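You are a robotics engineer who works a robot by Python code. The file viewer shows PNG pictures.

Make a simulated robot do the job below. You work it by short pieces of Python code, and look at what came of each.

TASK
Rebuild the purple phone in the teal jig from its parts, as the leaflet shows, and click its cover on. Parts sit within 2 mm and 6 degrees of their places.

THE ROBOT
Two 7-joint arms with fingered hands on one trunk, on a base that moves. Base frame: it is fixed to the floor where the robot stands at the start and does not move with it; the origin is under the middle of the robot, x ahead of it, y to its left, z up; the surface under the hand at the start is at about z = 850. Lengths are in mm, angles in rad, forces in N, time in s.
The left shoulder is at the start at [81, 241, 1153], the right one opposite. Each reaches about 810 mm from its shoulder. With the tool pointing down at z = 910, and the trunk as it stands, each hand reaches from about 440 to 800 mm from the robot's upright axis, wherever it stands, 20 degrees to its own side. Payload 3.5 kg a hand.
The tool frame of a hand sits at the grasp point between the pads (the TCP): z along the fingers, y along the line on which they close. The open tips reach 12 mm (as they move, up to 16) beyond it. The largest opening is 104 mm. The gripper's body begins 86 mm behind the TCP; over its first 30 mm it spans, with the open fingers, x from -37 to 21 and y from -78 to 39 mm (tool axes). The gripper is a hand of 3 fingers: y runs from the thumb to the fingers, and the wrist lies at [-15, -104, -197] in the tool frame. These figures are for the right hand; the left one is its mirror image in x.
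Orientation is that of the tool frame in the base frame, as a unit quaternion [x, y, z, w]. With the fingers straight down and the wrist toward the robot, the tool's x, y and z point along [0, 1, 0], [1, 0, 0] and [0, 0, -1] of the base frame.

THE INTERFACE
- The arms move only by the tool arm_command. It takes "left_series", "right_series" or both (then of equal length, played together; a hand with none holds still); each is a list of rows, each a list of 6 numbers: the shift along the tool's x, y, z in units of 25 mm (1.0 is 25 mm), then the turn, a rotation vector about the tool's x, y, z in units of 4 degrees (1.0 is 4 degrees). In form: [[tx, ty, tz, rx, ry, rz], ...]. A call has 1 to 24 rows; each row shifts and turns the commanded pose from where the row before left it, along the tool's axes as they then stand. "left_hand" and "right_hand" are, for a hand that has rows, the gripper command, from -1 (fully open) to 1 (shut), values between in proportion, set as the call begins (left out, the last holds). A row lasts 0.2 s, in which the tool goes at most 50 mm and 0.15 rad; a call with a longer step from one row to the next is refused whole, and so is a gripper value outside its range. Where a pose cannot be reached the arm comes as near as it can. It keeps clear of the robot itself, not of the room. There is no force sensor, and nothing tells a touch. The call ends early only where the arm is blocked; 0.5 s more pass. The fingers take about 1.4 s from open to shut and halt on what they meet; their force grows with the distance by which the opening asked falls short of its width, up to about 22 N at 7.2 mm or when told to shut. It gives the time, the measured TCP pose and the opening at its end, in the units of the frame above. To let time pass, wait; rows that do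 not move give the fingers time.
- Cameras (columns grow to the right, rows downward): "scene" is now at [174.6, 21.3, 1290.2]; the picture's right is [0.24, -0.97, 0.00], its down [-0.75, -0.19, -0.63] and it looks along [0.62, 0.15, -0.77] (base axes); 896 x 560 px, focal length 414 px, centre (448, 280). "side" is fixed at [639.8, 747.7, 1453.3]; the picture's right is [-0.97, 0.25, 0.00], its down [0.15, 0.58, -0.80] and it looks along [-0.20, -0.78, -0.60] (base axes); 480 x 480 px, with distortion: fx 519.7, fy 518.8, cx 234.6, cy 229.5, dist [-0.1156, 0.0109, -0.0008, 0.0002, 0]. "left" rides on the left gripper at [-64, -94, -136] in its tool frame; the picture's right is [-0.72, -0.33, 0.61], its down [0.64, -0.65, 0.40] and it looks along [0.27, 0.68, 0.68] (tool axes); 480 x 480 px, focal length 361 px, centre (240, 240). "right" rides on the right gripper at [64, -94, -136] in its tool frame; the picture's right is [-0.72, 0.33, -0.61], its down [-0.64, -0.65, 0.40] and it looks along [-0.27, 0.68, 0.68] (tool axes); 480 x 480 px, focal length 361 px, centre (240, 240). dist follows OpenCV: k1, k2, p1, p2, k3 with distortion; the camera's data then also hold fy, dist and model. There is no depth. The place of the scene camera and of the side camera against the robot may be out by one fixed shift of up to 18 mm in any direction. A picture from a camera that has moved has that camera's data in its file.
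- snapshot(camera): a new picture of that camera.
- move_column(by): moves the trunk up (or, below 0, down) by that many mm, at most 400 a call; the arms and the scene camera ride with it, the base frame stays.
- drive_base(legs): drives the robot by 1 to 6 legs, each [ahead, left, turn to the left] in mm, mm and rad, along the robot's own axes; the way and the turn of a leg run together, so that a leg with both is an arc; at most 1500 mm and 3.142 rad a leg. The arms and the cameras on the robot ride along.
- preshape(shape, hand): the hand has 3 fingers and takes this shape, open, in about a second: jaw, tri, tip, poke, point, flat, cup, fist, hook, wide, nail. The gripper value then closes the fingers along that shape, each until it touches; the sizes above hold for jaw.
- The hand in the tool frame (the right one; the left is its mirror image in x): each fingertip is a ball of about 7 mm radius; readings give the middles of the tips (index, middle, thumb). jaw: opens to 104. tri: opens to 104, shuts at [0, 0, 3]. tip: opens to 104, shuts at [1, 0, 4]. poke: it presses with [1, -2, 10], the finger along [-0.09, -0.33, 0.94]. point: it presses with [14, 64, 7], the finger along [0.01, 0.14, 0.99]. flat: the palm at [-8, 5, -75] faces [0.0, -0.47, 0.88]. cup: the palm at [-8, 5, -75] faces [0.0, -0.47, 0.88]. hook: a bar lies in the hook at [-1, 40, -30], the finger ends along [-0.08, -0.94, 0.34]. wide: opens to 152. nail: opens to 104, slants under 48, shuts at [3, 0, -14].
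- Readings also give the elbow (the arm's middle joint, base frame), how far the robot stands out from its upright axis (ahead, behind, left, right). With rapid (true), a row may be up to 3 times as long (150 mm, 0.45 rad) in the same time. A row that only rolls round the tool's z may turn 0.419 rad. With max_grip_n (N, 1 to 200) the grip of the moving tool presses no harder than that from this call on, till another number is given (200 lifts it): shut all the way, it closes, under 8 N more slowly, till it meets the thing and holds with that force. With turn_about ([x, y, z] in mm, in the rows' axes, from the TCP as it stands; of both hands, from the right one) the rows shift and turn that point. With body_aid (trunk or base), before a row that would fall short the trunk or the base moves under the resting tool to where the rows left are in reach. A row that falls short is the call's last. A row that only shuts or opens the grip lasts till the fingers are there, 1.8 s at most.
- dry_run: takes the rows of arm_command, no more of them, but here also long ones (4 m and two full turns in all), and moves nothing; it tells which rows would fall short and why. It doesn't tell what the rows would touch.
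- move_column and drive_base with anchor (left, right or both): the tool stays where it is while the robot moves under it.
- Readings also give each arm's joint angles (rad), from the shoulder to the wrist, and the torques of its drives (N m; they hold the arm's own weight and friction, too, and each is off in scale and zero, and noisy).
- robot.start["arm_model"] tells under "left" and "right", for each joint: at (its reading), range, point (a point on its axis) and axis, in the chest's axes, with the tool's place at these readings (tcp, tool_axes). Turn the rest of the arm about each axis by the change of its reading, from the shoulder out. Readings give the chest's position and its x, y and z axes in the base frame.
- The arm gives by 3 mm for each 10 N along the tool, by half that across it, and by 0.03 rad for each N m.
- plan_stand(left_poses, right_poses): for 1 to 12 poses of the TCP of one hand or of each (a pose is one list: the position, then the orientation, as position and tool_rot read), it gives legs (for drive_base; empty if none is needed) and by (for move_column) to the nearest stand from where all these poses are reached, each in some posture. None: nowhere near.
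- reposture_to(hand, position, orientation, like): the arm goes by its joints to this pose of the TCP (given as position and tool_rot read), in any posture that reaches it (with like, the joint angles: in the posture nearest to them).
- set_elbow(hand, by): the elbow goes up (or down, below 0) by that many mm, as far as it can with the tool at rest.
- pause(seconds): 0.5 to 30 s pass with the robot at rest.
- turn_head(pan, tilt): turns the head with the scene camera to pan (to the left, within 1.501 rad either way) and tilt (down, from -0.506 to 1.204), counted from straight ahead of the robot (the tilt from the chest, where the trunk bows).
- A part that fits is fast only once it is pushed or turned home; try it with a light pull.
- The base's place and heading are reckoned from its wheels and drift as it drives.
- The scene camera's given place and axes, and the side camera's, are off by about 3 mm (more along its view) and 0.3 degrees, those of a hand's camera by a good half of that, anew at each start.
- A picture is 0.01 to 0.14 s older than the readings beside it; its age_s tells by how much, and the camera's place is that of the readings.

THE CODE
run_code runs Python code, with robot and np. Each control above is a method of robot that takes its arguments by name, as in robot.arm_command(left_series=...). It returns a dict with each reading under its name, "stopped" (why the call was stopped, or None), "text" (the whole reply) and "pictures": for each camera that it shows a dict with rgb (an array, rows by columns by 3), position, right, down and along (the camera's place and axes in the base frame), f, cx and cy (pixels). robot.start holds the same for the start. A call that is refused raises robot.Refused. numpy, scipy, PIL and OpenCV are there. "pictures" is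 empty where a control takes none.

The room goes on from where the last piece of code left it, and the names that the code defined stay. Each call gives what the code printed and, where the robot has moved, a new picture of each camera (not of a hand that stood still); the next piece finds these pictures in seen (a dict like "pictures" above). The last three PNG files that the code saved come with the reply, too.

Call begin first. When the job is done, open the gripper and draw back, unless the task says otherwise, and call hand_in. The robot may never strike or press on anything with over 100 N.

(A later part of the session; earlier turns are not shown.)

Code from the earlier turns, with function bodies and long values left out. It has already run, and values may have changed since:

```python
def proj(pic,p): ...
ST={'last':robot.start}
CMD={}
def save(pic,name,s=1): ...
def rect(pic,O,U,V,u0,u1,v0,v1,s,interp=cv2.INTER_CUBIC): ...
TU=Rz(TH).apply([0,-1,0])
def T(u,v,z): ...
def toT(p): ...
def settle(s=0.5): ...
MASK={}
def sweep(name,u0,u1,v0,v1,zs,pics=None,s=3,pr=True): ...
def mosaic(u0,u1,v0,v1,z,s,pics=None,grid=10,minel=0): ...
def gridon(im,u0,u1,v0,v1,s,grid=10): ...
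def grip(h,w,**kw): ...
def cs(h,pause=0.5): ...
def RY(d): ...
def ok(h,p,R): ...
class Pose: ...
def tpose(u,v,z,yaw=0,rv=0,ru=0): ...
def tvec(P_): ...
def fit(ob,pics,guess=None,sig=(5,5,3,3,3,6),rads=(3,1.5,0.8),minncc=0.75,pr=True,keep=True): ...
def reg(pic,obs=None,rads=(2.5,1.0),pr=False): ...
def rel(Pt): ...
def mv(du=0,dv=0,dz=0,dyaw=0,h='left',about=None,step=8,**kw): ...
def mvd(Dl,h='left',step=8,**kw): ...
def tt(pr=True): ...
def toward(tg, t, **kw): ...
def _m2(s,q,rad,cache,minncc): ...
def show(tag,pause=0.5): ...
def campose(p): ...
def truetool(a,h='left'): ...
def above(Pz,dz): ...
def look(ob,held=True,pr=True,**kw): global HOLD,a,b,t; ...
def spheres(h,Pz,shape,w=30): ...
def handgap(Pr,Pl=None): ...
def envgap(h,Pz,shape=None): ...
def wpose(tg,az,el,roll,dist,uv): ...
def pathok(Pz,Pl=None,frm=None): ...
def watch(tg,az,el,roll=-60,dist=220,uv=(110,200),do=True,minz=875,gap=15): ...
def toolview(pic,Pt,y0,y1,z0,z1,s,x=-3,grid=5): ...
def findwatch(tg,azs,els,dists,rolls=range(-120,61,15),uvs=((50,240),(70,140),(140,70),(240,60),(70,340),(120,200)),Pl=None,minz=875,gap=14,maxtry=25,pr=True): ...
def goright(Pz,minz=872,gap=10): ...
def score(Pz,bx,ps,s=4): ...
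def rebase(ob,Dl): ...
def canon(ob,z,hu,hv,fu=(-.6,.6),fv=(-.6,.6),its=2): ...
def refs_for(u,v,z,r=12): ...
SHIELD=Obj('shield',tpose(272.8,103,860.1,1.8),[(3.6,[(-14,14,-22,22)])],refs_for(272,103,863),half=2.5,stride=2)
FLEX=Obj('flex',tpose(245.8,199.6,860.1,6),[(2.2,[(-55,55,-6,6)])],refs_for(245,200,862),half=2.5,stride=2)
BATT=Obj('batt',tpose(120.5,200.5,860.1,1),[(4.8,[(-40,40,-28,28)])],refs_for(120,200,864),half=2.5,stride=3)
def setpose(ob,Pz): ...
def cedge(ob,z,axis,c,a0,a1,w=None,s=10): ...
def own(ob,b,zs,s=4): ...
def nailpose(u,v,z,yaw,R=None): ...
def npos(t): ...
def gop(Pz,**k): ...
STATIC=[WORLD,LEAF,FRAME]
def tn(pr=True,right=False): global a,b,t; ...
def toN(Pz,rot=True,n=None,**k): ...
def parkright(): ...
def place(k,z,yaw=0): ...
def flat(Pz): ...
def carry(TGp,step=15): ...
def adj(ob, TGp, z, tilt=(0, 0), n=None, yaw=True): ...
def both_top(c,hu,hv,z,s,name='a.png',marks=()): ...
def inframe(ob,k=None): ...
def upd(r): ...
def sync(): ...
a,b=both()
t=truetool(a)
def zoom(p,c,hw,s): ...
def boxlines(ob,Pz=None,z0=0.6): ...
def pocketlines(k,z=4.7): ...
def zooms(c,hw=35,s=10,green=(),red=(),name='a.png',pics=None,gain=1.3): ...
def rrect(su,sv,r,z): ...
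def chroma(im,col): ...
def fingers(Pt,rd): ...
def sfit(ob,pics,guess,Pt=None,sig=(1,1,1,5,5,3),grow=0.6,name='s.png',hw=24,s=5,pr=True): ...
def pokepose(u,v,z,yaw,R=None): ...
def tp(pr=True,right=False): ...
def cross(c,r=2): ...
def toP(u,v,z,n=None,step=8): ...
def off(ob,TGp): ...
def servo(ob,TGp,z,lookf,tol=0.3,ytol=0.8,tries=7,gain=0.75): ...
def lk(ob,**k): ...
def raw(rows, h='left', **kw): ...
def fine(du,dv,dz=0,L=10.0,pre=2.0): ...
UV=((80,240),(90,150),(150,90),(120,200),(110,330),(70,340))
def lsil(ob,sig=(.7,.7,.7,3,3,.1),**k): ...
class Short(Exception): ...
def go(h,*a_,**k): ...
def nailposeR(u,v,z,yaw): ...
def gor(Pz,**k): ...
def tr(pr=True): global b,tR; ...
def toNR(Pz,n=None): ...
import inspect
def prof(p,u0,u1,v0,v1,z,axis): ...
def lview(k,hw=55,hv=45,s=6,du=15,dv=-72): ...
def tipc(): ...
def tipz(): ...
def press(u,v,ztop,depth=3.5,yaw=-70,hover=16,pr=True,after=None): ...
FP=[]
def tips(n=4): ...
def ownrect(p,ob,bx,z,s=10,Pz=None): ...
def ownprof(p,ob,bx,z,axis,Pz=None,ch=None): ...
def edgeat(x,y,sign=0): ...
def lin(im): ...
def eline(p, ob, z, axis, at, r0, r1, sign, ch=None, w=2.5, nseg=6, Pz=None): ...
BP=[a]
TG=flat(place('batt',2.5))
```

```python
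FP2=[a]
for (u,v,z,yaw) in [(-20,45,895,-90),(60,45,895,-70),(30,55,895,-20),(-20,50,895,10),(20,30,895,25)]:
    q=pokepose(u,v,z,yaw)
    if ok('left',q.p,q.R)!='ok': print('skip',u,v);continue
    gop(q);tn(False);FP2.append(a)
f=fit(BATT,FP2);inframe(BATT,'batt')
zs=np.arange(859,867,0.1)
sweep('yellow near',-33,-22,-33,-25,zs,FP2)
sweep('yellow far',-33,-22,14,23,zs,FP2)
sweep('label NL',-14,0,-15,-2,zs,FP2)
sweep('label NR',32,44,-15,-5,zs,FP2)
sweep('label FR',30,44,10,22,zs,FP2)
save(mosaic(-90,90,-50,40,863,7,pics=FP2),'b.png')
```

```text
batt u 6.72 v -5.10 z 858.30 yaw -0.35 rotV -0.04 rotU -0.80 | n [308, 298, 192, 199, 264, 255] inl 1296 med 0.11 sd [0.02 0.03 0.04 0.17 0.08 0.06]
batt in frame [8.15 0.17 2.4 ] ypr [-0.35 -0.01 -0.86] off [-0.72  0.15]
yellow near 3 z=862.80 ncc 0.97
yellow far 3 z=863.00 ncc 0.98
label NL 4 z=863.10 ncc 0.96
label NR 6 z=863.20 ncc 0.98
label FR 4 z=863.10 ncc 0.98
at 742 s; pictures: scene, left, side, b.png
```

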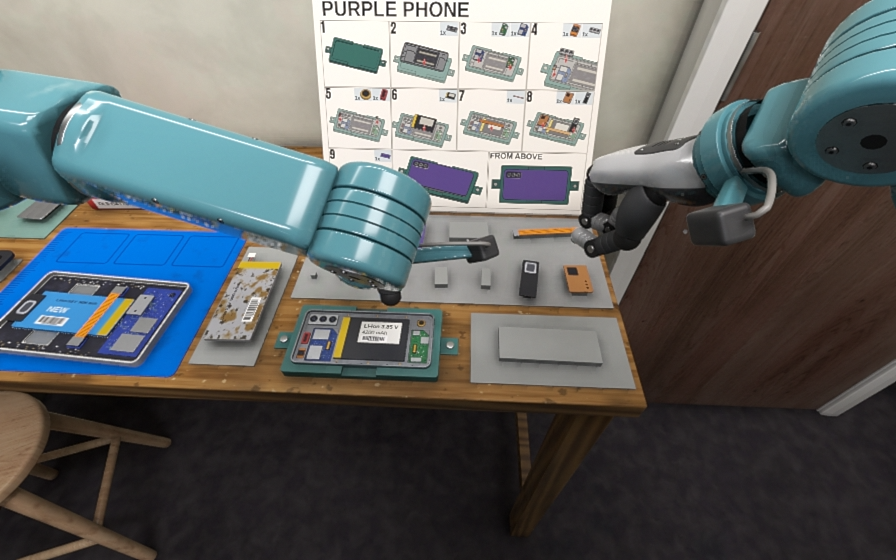

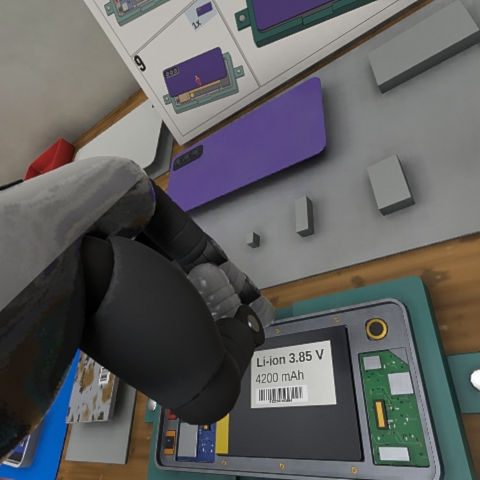

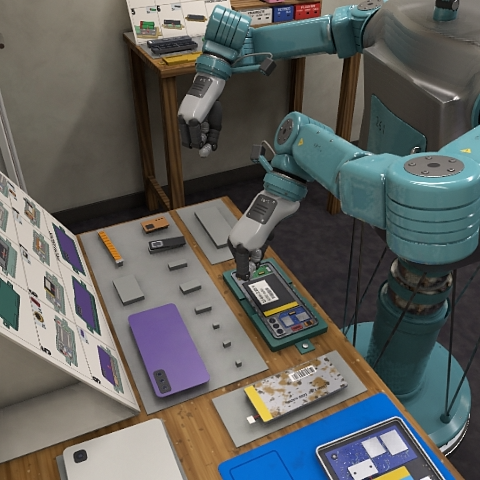

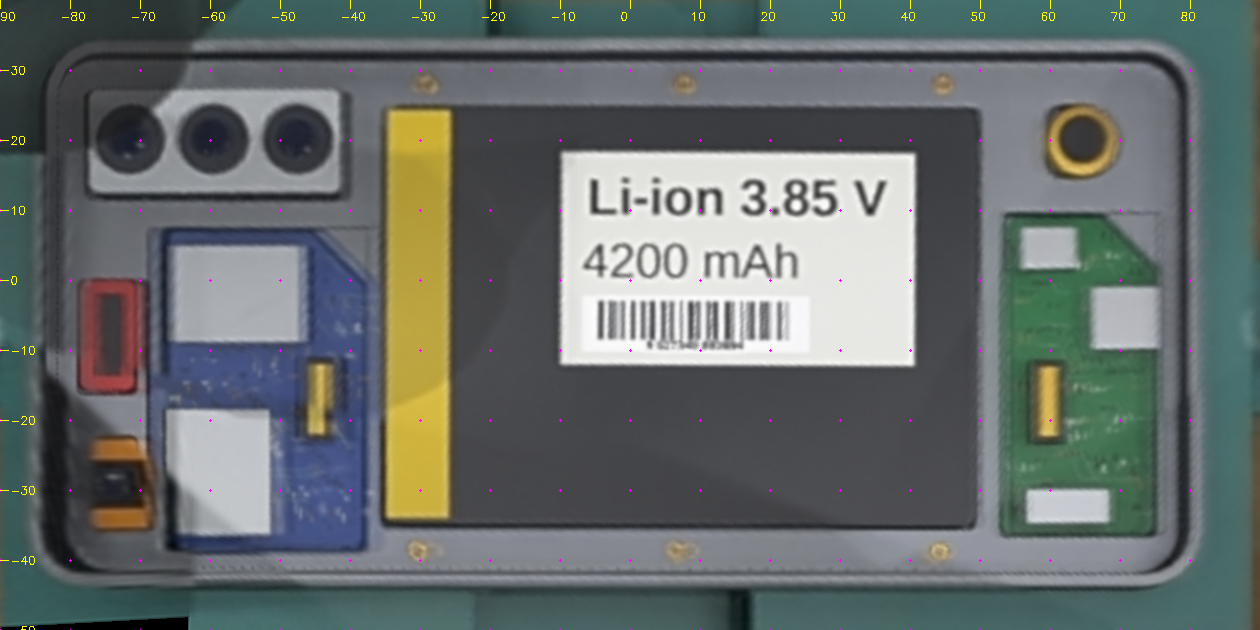

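```python
WORLD0=type('O',(),{})();WORLD0.pose=tpose(0,0,0)
def conn(p,u,v,z=861.5):
    G=np.array([1,0.5,-1.5])
    l=eline(p,WORLD0,z,'u',u-1.3,v-3,v+3,1,G,w=1.3,nseg=2)[1];r=eline(p,WORLD0,z,'u',u+1.3,v-3,v+3,-1,G,w=1.3,nseg=2)[1]
    n=eline(p,WORLD0,z,'v',v-5,u-.6,u+.6,1,G,w=1.6,nseg=2)[1];f_=eline(p,WORLD0,z,'v',v+5,u-.6,u+.6,-1,G,w=1.6,nseg=2)[1]
    return np.round([(l+r)/2,(n+f_)/2,r-l,f_-n],2)
for i,p in enumerate(FP+FP2):
    o=[]
    for (u,v) in((-44.4,-16.9),(60,-17.1)):
        q=proj(p,T(u,v,861.5)[None])[0]
        vis=(10<q[0]<470 and 10<q[1]<470 and p.get('mask',MASK['left'])[int(q[1]),int(q[0])].any())
        o.append(conn(p,u,v) if vis else None)
    print(i,o)
gop(pokepose(-20,20,950,-40))
RP=[]
for tg,az,el,d in [((246,199,863),[-10,0,10],[50,60],[190,220]),((246,199,863),[30,20],[25,20,30],[200,230]),((240,102,863),[0,10,-10],[55,65],[190,220]),((240,102,863),[60,50,70],[25,20,30],[200,230]),((240,102,863),[-10,0],[22,18,28],[200,230])]:
    W=findwatch(T(*tg),az,el,d,uvs=((120,200),(130,130),(110,330),(150,90)),minz=885)
    if W is not None and goright(W): tr(False);RP.append(b)
save(np.hstack([p['rgb'] for p in RP[:3]]),'a.png');save(np.hstack([p['rgb'] for p in RP[3:]]),'b.png')
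```

```text
Traceback (most recent call last):
  File "code137", line 12, in <module>
    vis=(10<q[0]<470 and 10<q[1]<470 and p.get('mask',MASK['left'])[int(q[1]),int(q[0])].any())
            ~^^^
IndexError: invalid index to scalar variable.
at 742 s; pictures: none, as the robot has not moved
```

```python
for i,p in enumerate(FP+FP2):
    o=[]
    for (u,v) in((-44.4,-16.9),(60,-17.1)):
        q=np.ravel(proj(p,T(u,v,861.5)))
        vis=(10<q[0]<470 and 10<q[1]<470 and np.any(p.get('mask',MASK['left'])[int(q[1]),int(q[0])]))
        o.append(conn(p,u,v) if vis else None)
    print(i,o)
gop(pokepose(-20,20,950,-40))
RP=[]
for tg,az,el,d in [((246,199,863),[-10,0,10],[50,60],[190,220]),((246,199,863),[30,20],[25,20,30],[200,230]),((240,102,863),[0,10,-10],[55,65],[190,220]),((240,102,863),[60,50,70],[25,20,30],[200,230]),((240,102,863),[-10,0],[22,18,28],[200,230])]:
    W=findwatch(T(*tg),az,el,d,uvs=((120,200),(130,130),(110,330),(150,90)),minz=885)
    if W is not None and goright(W): tr(False);RP.append(b)
save(np.hstack([p['rgb'] for p in RP[:3]]),'a.png');save(np.hstack([p['rgb'] for p in RP[3:]]),'b.png')
```

```text
0 [array([-44.3 , -17.06,   2.92,  10.67]), array([ 59.97, -17.34,   3.02,   9.91])]
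1 [None, array([ 60.04, -17.3 ,   2.51,  10.22])]
2 [None, array([ 60.02, -17.26,   2.56,  10.17])]
3 [None, array([ 59.96, -17.2 ,   2.44,  10.09])]
4 [None, None]
5 [array([-44.48, -16.83,   2.52,  10.46]), None]
6 [array([-44.67, -16.39,   2.5 ,  10.7 ]), array([ 60.06, -16.81,   2.61,  10.27])]
7 [array([-44.36, -16.77,   2.83,  10.61]), array([ 60.  , -17.1 ,   3.08,  10.05])]
8 [None, array([ 60.04, -17.02,   2.44,  10.12])]
9 [None, array([ 60.1 , -16.95,   2.5 ,  10.13])]
10 [None, None]
11 [array([-44.4 , -17.36,   4.04,   9.67]), array([ 59.99, -17.05,   2.46,  10.1 ])]
view (-10, 50, -105, 190, (110, 330)) [230.56 223.72 910.81] gap 183
view (30, 25, -120, 200, (120, 200)) [268.74 203.05 939.17] gap 222
view (0, 55, -90, 190, (110, 330)) [233.41 130.56 910.71] gap 179
view (60, 25, -120, 200, (120, 200)) [257.67 116.87 939.17] gap 216
view (-10, 22, -105, 200, (110, 330)) [218.61  92.98 919.13] gap 143
at 758 s; pictures: scene, right, left, side, a.png, b.png
```

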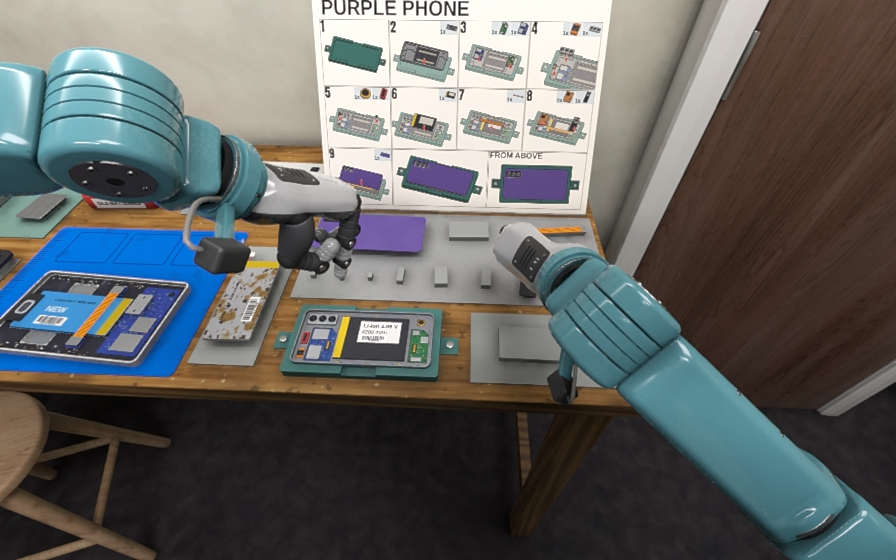

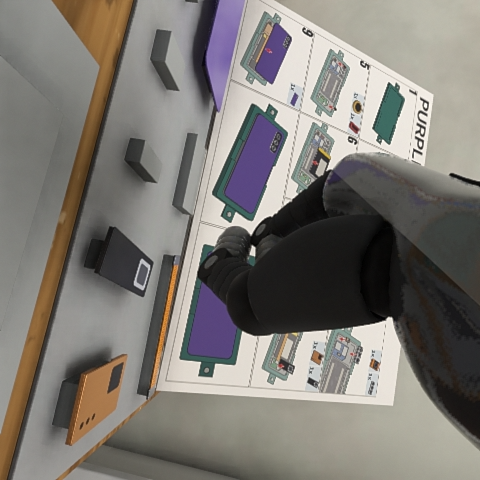

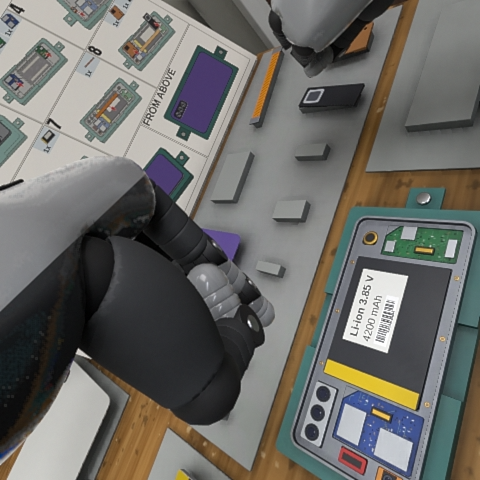

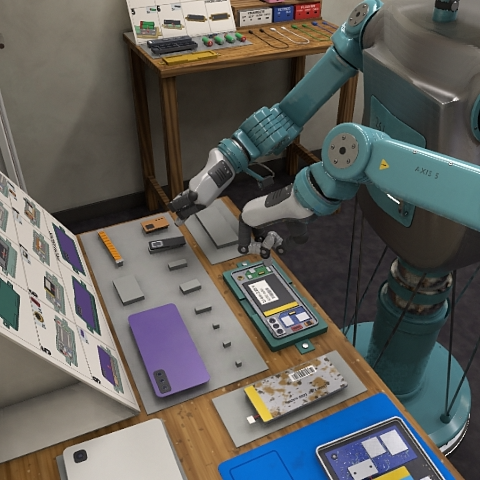

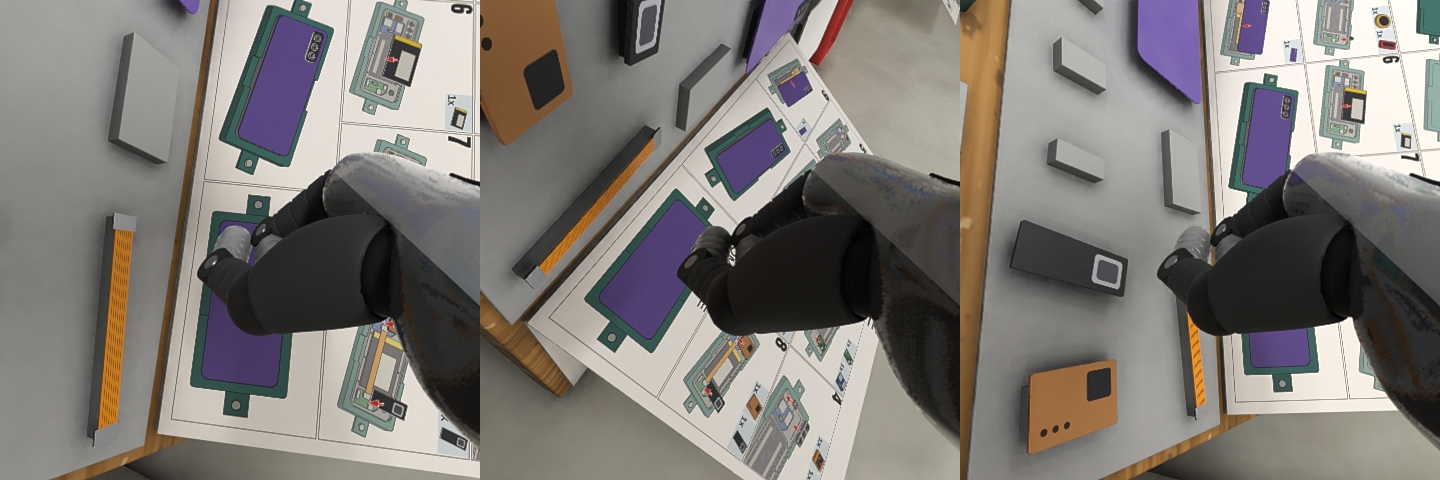

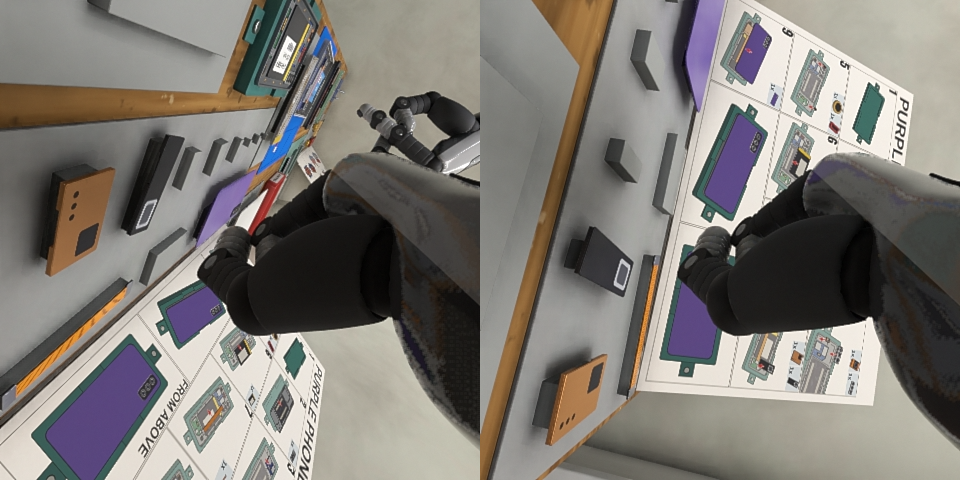

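```python
def g8(im,g=1.4): return np.ascontiguousarray((im*g).clip(0,255).astype(np.uint8))
def sideown(p,ob,axis,at,bx,s=10,Pz=None):
    Pz=Pz or ob.pose
    if axis=='u': return rect(p,Pz([0,at,0]),Pz.R.apply([1,0,0]),Pz.R.apply([0,0,1]),*bx,s)
    return rect(p,Pz([at,0,0]),Pz.R.apply([0,1,0]),Pz.R.apply([0,0,1]),*bx,s)
bx=(-62,62,-12,12)
ims=[gridon(g8(ownrect(p,FLEX,bx,2.5,11)),*bx,11,5) for p in (RP[0],RP[1],BP[2])]
bx2=(-62,62,-10,10)
ims+=[gridon(g8(sideown(p,FLEX,'u',-6,bx2,11),1.9),*bx2,11,5) for p in (RP[1],RP[4])]
save(np.vstack([i[:,:1364] for i in ims]),'a.png')
for p in RP: fit(FLEX,[p],keep=False,sig=(1,1,0.05,0.05,0.05,1))
```

```text
flex u 245.95 v 199.61 z 860.10 yaw 5.94 rotV -0.00 rotU 0.00 | n [238] inl 222 med 0.05 sd [0.08 0.05 0.05 0.05 0.05 0.07]
flex u 245.84 v 199.66 z 860.11 yaw 5.96 rotV 0.00 rotU 0.02 | n [213] inl 136 med 0.18 sd [0.11 0.1  0.05 0.05 0.05 0.12]
flex u 246.10 v 199.38 z 860.10 yaw 5.93 rotV -0.00 rotU 0.01 | n [89] inl 72 med 0.14 sd [0.13 0.18 0.05 0.05 0.05 0.28]
flex u 245.39 v 199.69 z 860.11 yaw 6.11 rotV -0.00 rotU 0.01 | n [186] inl 118 med 0.20 sd [0.17 0.13 0.05 0.05 0.05 0.15]
flex u 245.43 v 198.08 z 860.08 yaw 6.11 rotV 0.00 rotU -0.00 | n [99] inl 62 med 0.24 sd [0.2  0.2  0.05 0.05 0.05 0.23]
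at 758 s; pictures: a.png
```

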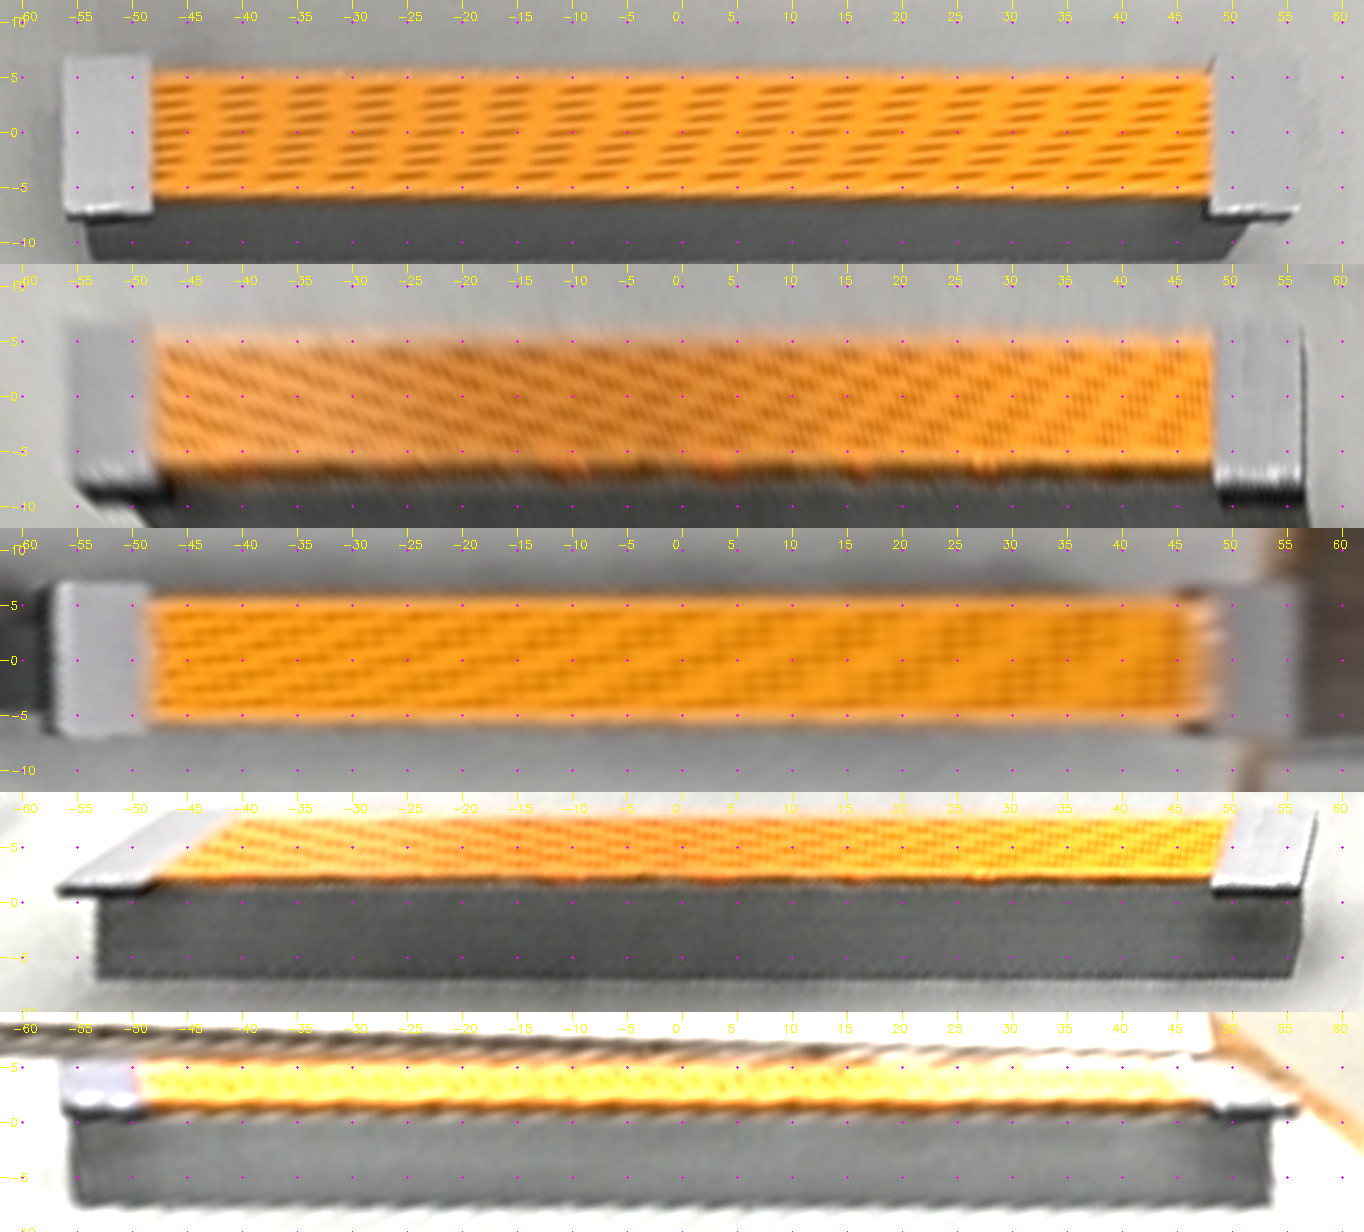

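```python
print(parkright())
upd(robot.preshape(shape='nail',hand='left'))
grip('left',16,max_grip_n=4)
fy=tvec(FLEX.pose)[3]
Rf=RY(fy);cf=FLEX.pose([0,0,0])
# part centre at tool x=-1.3
pn=cf+Rf.apply([-1.3,0,0]);pn=toT(pn)
Pp=nailpose(pn[0],pn[1]+0.5,861.5,fy);print(rel(Pp),envgap('left',Pp),ok('left',Pp.p,Pp.R),ok('left',above(Pp,40).p,Pp.R))
W=findwatch(T(246,199.6,863),[60,50,70,40],[30,25,40],[220,250,280],uvs=UV,Pl=[Pp,above(Pp,40)],minz=890,gap=20)
print(handgap(Pose(*CMD['right']),Pp),handgap(Pose(*CMD['right']),above(Pp,60)))
```

```text
True
[244.75 199.11 855.5    5.94   0.     0.  ] (np.float64(15.224476543725128), np.float64(859.5)) row 6: the arm would meet the other arm; short by 5.0 mm and 0.017 rad; the last pose is in reach with the trunk moved by -100.0 mm; with body_aid th ok
view (60, 30, -75, 220, (150, 90)) [351.88 254.12 904.62] gap 27
-16.595578880857644 2.678692827748435
at 765 s; pictures: scene, right, left, side
```

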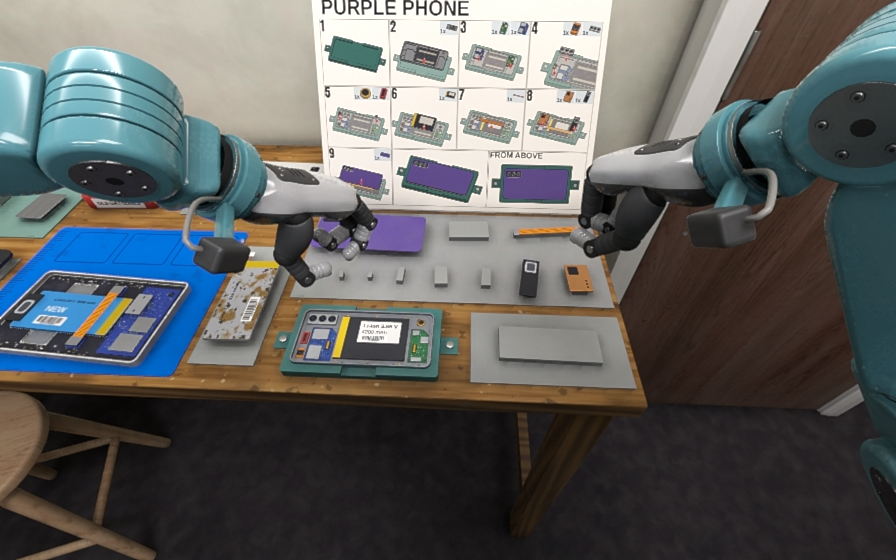

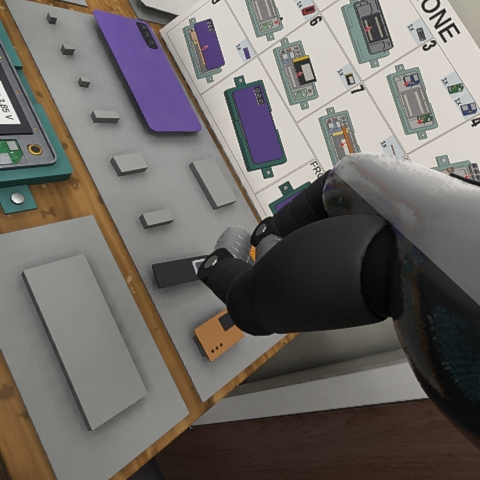

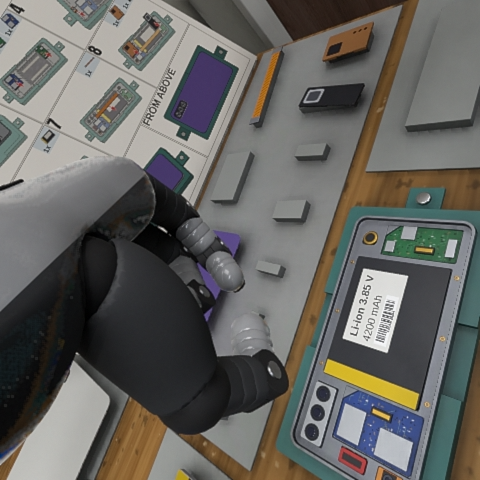

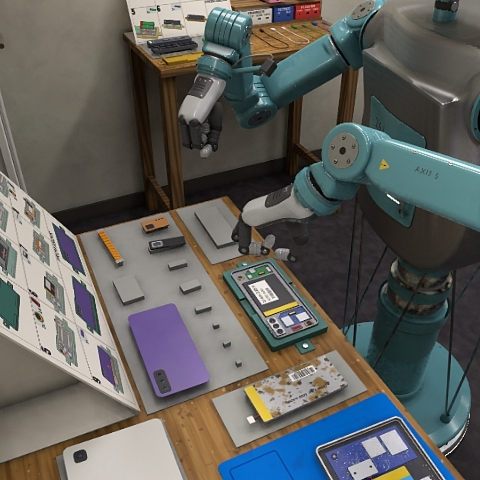

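```python
print(goright(W))
print(ok('left',above(Pp,50).p,Pp.R),handgap(Pose(*CMD['right']),Pp))
gop(above(Pp,50));tn()
print(ok('left',Pp.p,Pp.R))
toN(above(Pp,14));tn(right=True)
f=fit(FLEX,[a,b],keep=False)
zooms(FLEX.pose.p+[0,0,6],hw=110,s=3.5,green=boxlines(FLEX),gain=1.3)
```

```text
True
ok 27.92706997412131
nail [246.1  200.05 911.68   6.74  -0.18   0.18] cmd [247.26 200.18 911.5 ] w 17.5
ok
nail [249.56 199.97 875.05   6.2   -0.3    0.18] cmd [248.41 200.3  875.32] w 17.5
flex u 246.09 v 199.65 z 859.95 yaw 5.84 rotV -0.08 rotU 0.53 | n [110, 134] inl 237 med 0.06 sd [0.14 0.19 0.21 0.35 0.35 0.31]
at 772 s; pictures: scene, right, left, side, a.png
```

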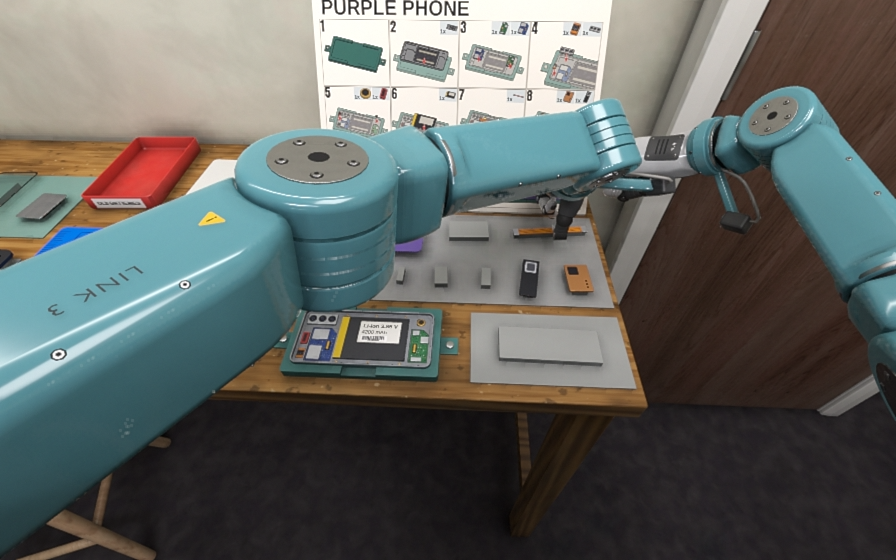

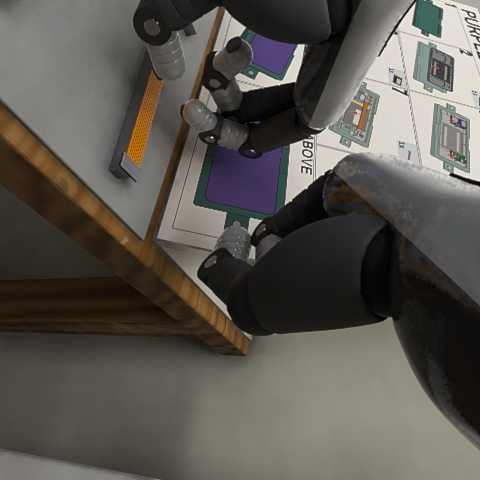

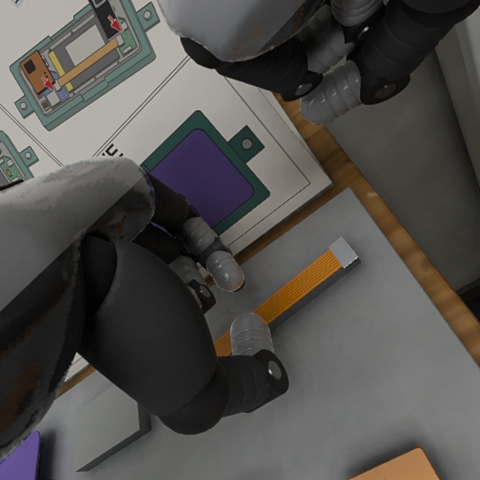

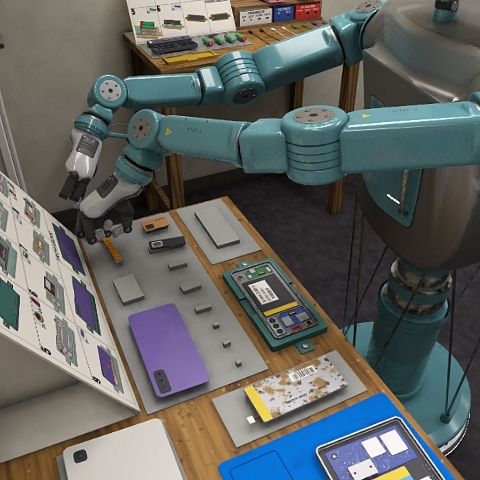

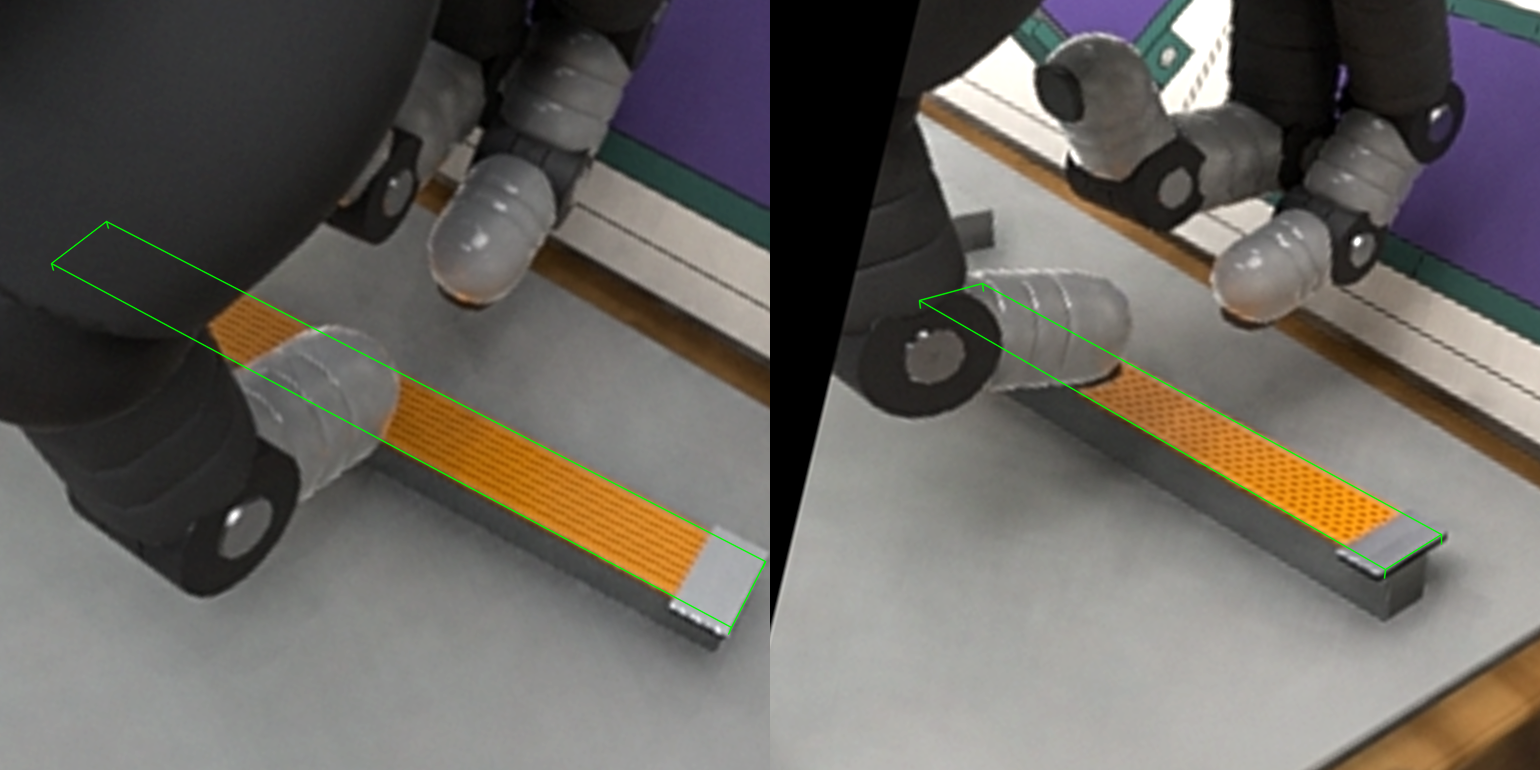

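```python
Pp=nailpose(pn[0]-0.1,pn[1]+1.2,861.4,fy)
toN(above(Pp,6));tn()
toN(above(Pp,0.0),n=2);tn(right=True)
f=fit(FLEX,[a,b],keep=False);print((t.inv()*f).p)
zooms(FLEX.pose.p+[0,0,4],hw=50,s=7,green=boxlines(FLEX),gain=1.3)
```

```text
nail [246.77 200.44 867.34   5.75   0.25  -0.28] cmd [246.01 201.21 867.67] w 17.5
nail [244.29 200.8  861.78   6.15   0.33   0.2 ] cmd [246.4  201.65 861.72] w 17.5
flex u 243.94 v 200.80 z 858.71 yaw 6.16 rotV 0.42 rotU 1.53 | n [121, 155] inl 255 med 0.08 sd [0.22 0.14 0.16 0.37 0.11 0.12]
[-2.27  0.83 -2.93]
at 774 s; pictures: scene, left, side, a.png
```

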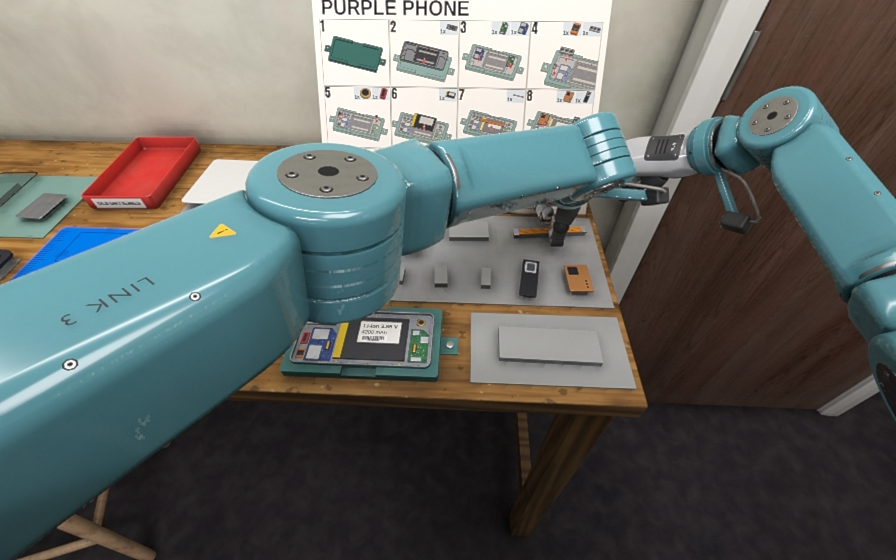

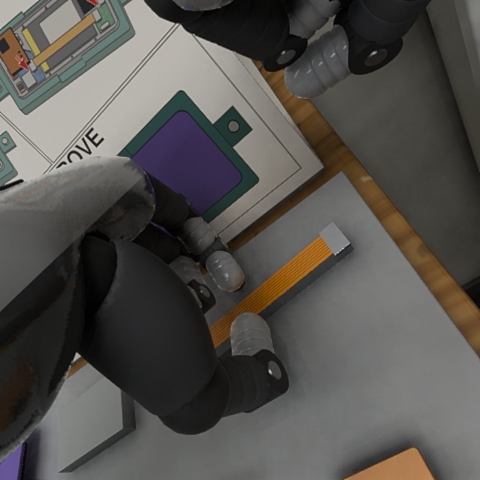

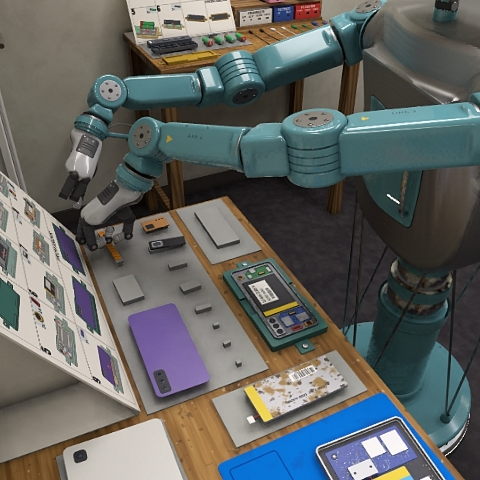

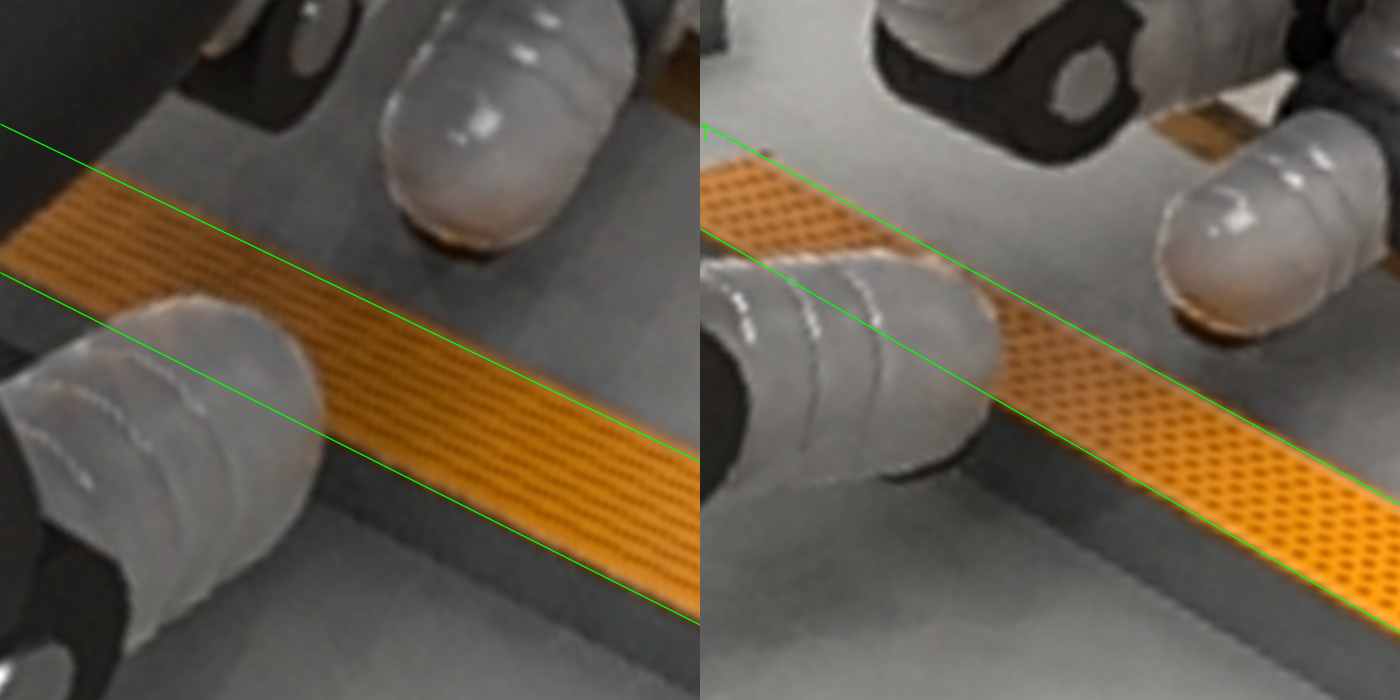

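```python
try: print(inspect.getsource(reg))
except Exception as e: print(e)
a0=cs('left');t0=truetool(a0);print('raw',npos(t0))
for obs in (STATIC,STATIC+[FLEX],STATIC+[FLEX,SHIELD]):
    a=reg(a0,obs=obs,pr=True);t=truetool(a);print(npos(t))
zooms(FLEX.pose.p+[0,0,4],hw=130,s=3,green=boxlines(FLEX),gain=1.3)
```

```text
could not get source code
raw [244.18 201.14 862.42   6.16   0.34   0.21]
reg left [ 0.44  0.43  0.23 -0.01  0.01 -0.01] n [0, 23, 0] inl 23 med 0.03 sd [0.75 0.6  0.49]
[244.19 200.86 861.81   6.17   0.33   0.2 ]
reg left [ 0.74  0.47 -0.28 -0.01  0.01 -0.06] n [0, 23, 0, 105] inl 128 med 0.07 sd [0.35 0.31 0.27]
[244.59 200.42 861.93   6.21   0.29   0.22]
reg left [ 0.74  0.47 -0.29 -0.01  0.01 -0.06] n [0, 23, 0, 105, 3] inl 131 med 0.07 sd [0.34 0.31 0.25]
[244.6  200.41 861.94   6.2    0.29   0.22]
at 775 s; pictures: scene, side, a.png
```

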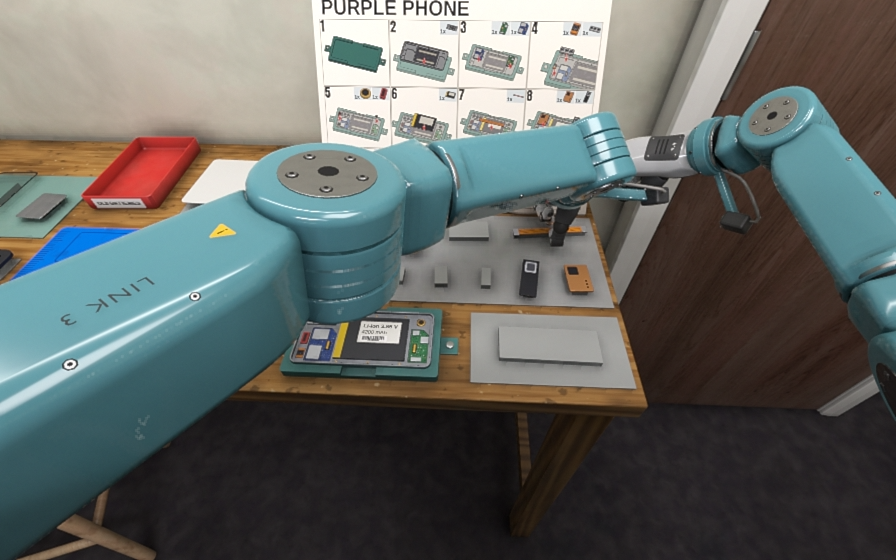

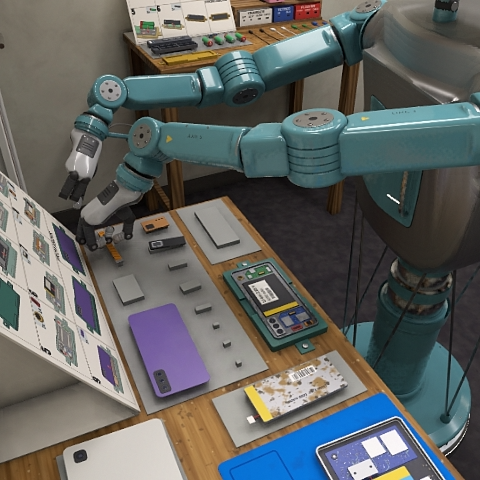

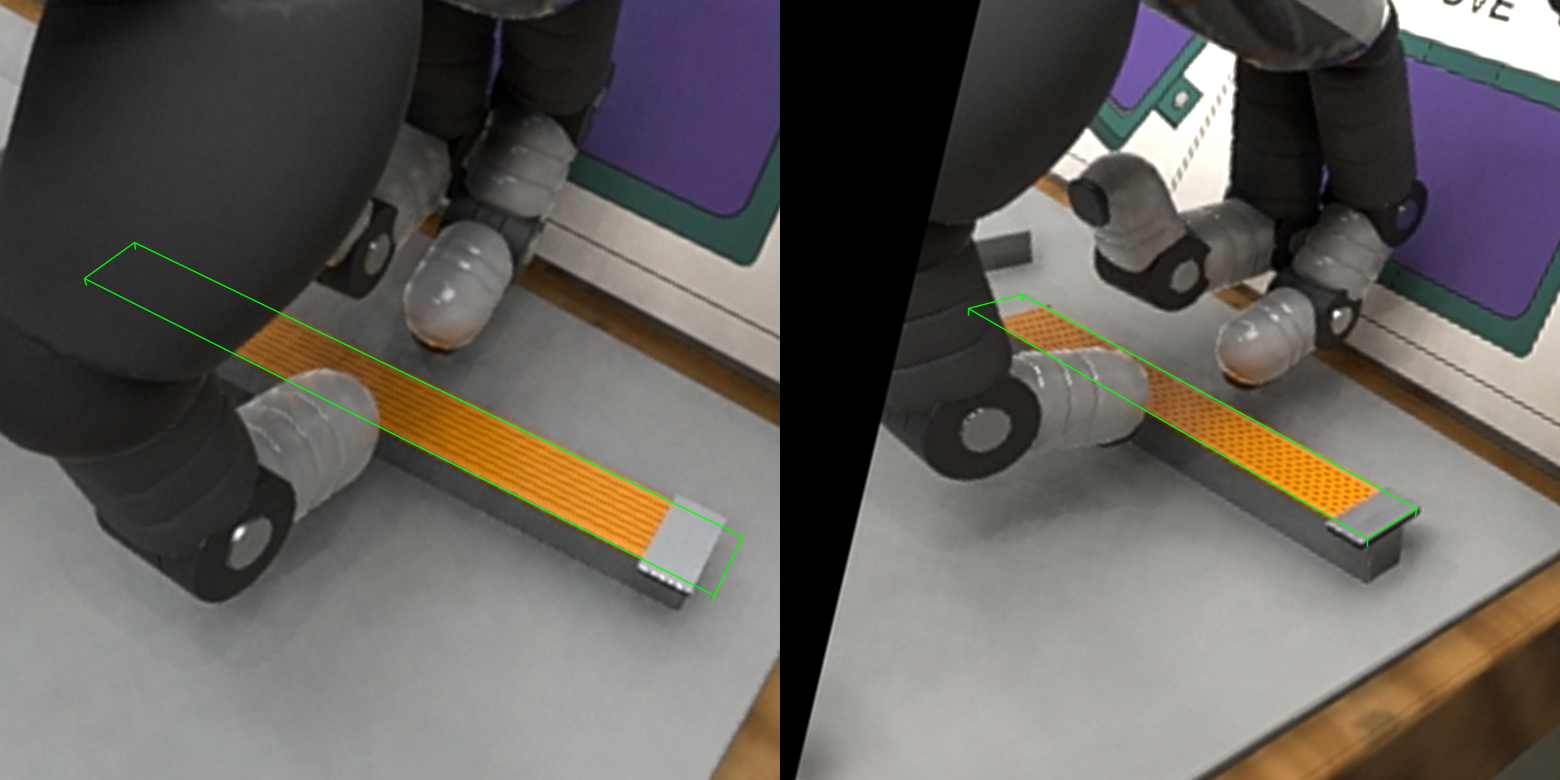

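```python
a=reg(a0,obs=STATIC,rads=(6,2.5,1.0),pr=True);t=truetool(a);print(npos(t))
a1={**a0,'position':np.array(a0['position'])+3.5*TU}
a=reg(a1,obs=STATIC,pr=True);t=truetool(a);print(npos(t))
a=reg(a1,obs=STATIC+[FLEX],pr=True);t=truetool(a);print(npos(t))
zooms(FLEX.pose.p+[0,0,4],hw=130,s=3,green=boxlines(FLEX),gain=1.3)
```

```text
Traceback (most recent call last):
  File "code144", line 2, in <module>
    a=reg(a0,obs=STATIC,rads=(6,2.5,1.0),pr=True);t=truetool(a);print(npos(t))
  File "code30", line 6, in _m2
    if np.linalg.norm(p-q['position'])<30: return _match(s,q,rad,c,minncc)
                                                  ~~~~~~^^^^^^^^^^^^^^^^^^
cv2.error: OpenCV(4.12.0) /io/opencv/modules/imgproc/src/templmatch.cpp:1179: error: (-215:Assertion failed) _img.size().height <= _templ.size().height && _img.size().width <= _templ.size().width in function 'matchTemplate'
at 775 s; pictures: none, as the robot has not moved
```

```python
a1={**a0,'position':np.array(a0['position'])+3.5*TU}
a=reg(a1,obs=STATIC,pr=True);t=truetool(a);print(npos(t))
a=reg(a1,obs=STATIC+[FLEX],pr=True);t=truetool(a);print(npos(t))
zooms(FLEX.pose.p+[0,0,4],hw=130,s=3,green=boxlines(FLEX),gain=1.3)
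```

```text
reg left [ 0.25  0.61  0.18 -0.05  0.03 -0.13] n [22, 47, 0] inl 69 med 0.05 sd [0.15 0.18 0.31]
[247.51 200.69 861.84   6.27   0.25   0.19]
reg left [ 0.2   0.59  0.24 -0.06  0.04 -0.11] n [22, 47, 0, 121] inl 187 med 0.06 sd [0.14 0.1  0.21]
[247.47 200.74 861.84   6.26   0.25   0.17]
at 775 s; pictures: a.png
```

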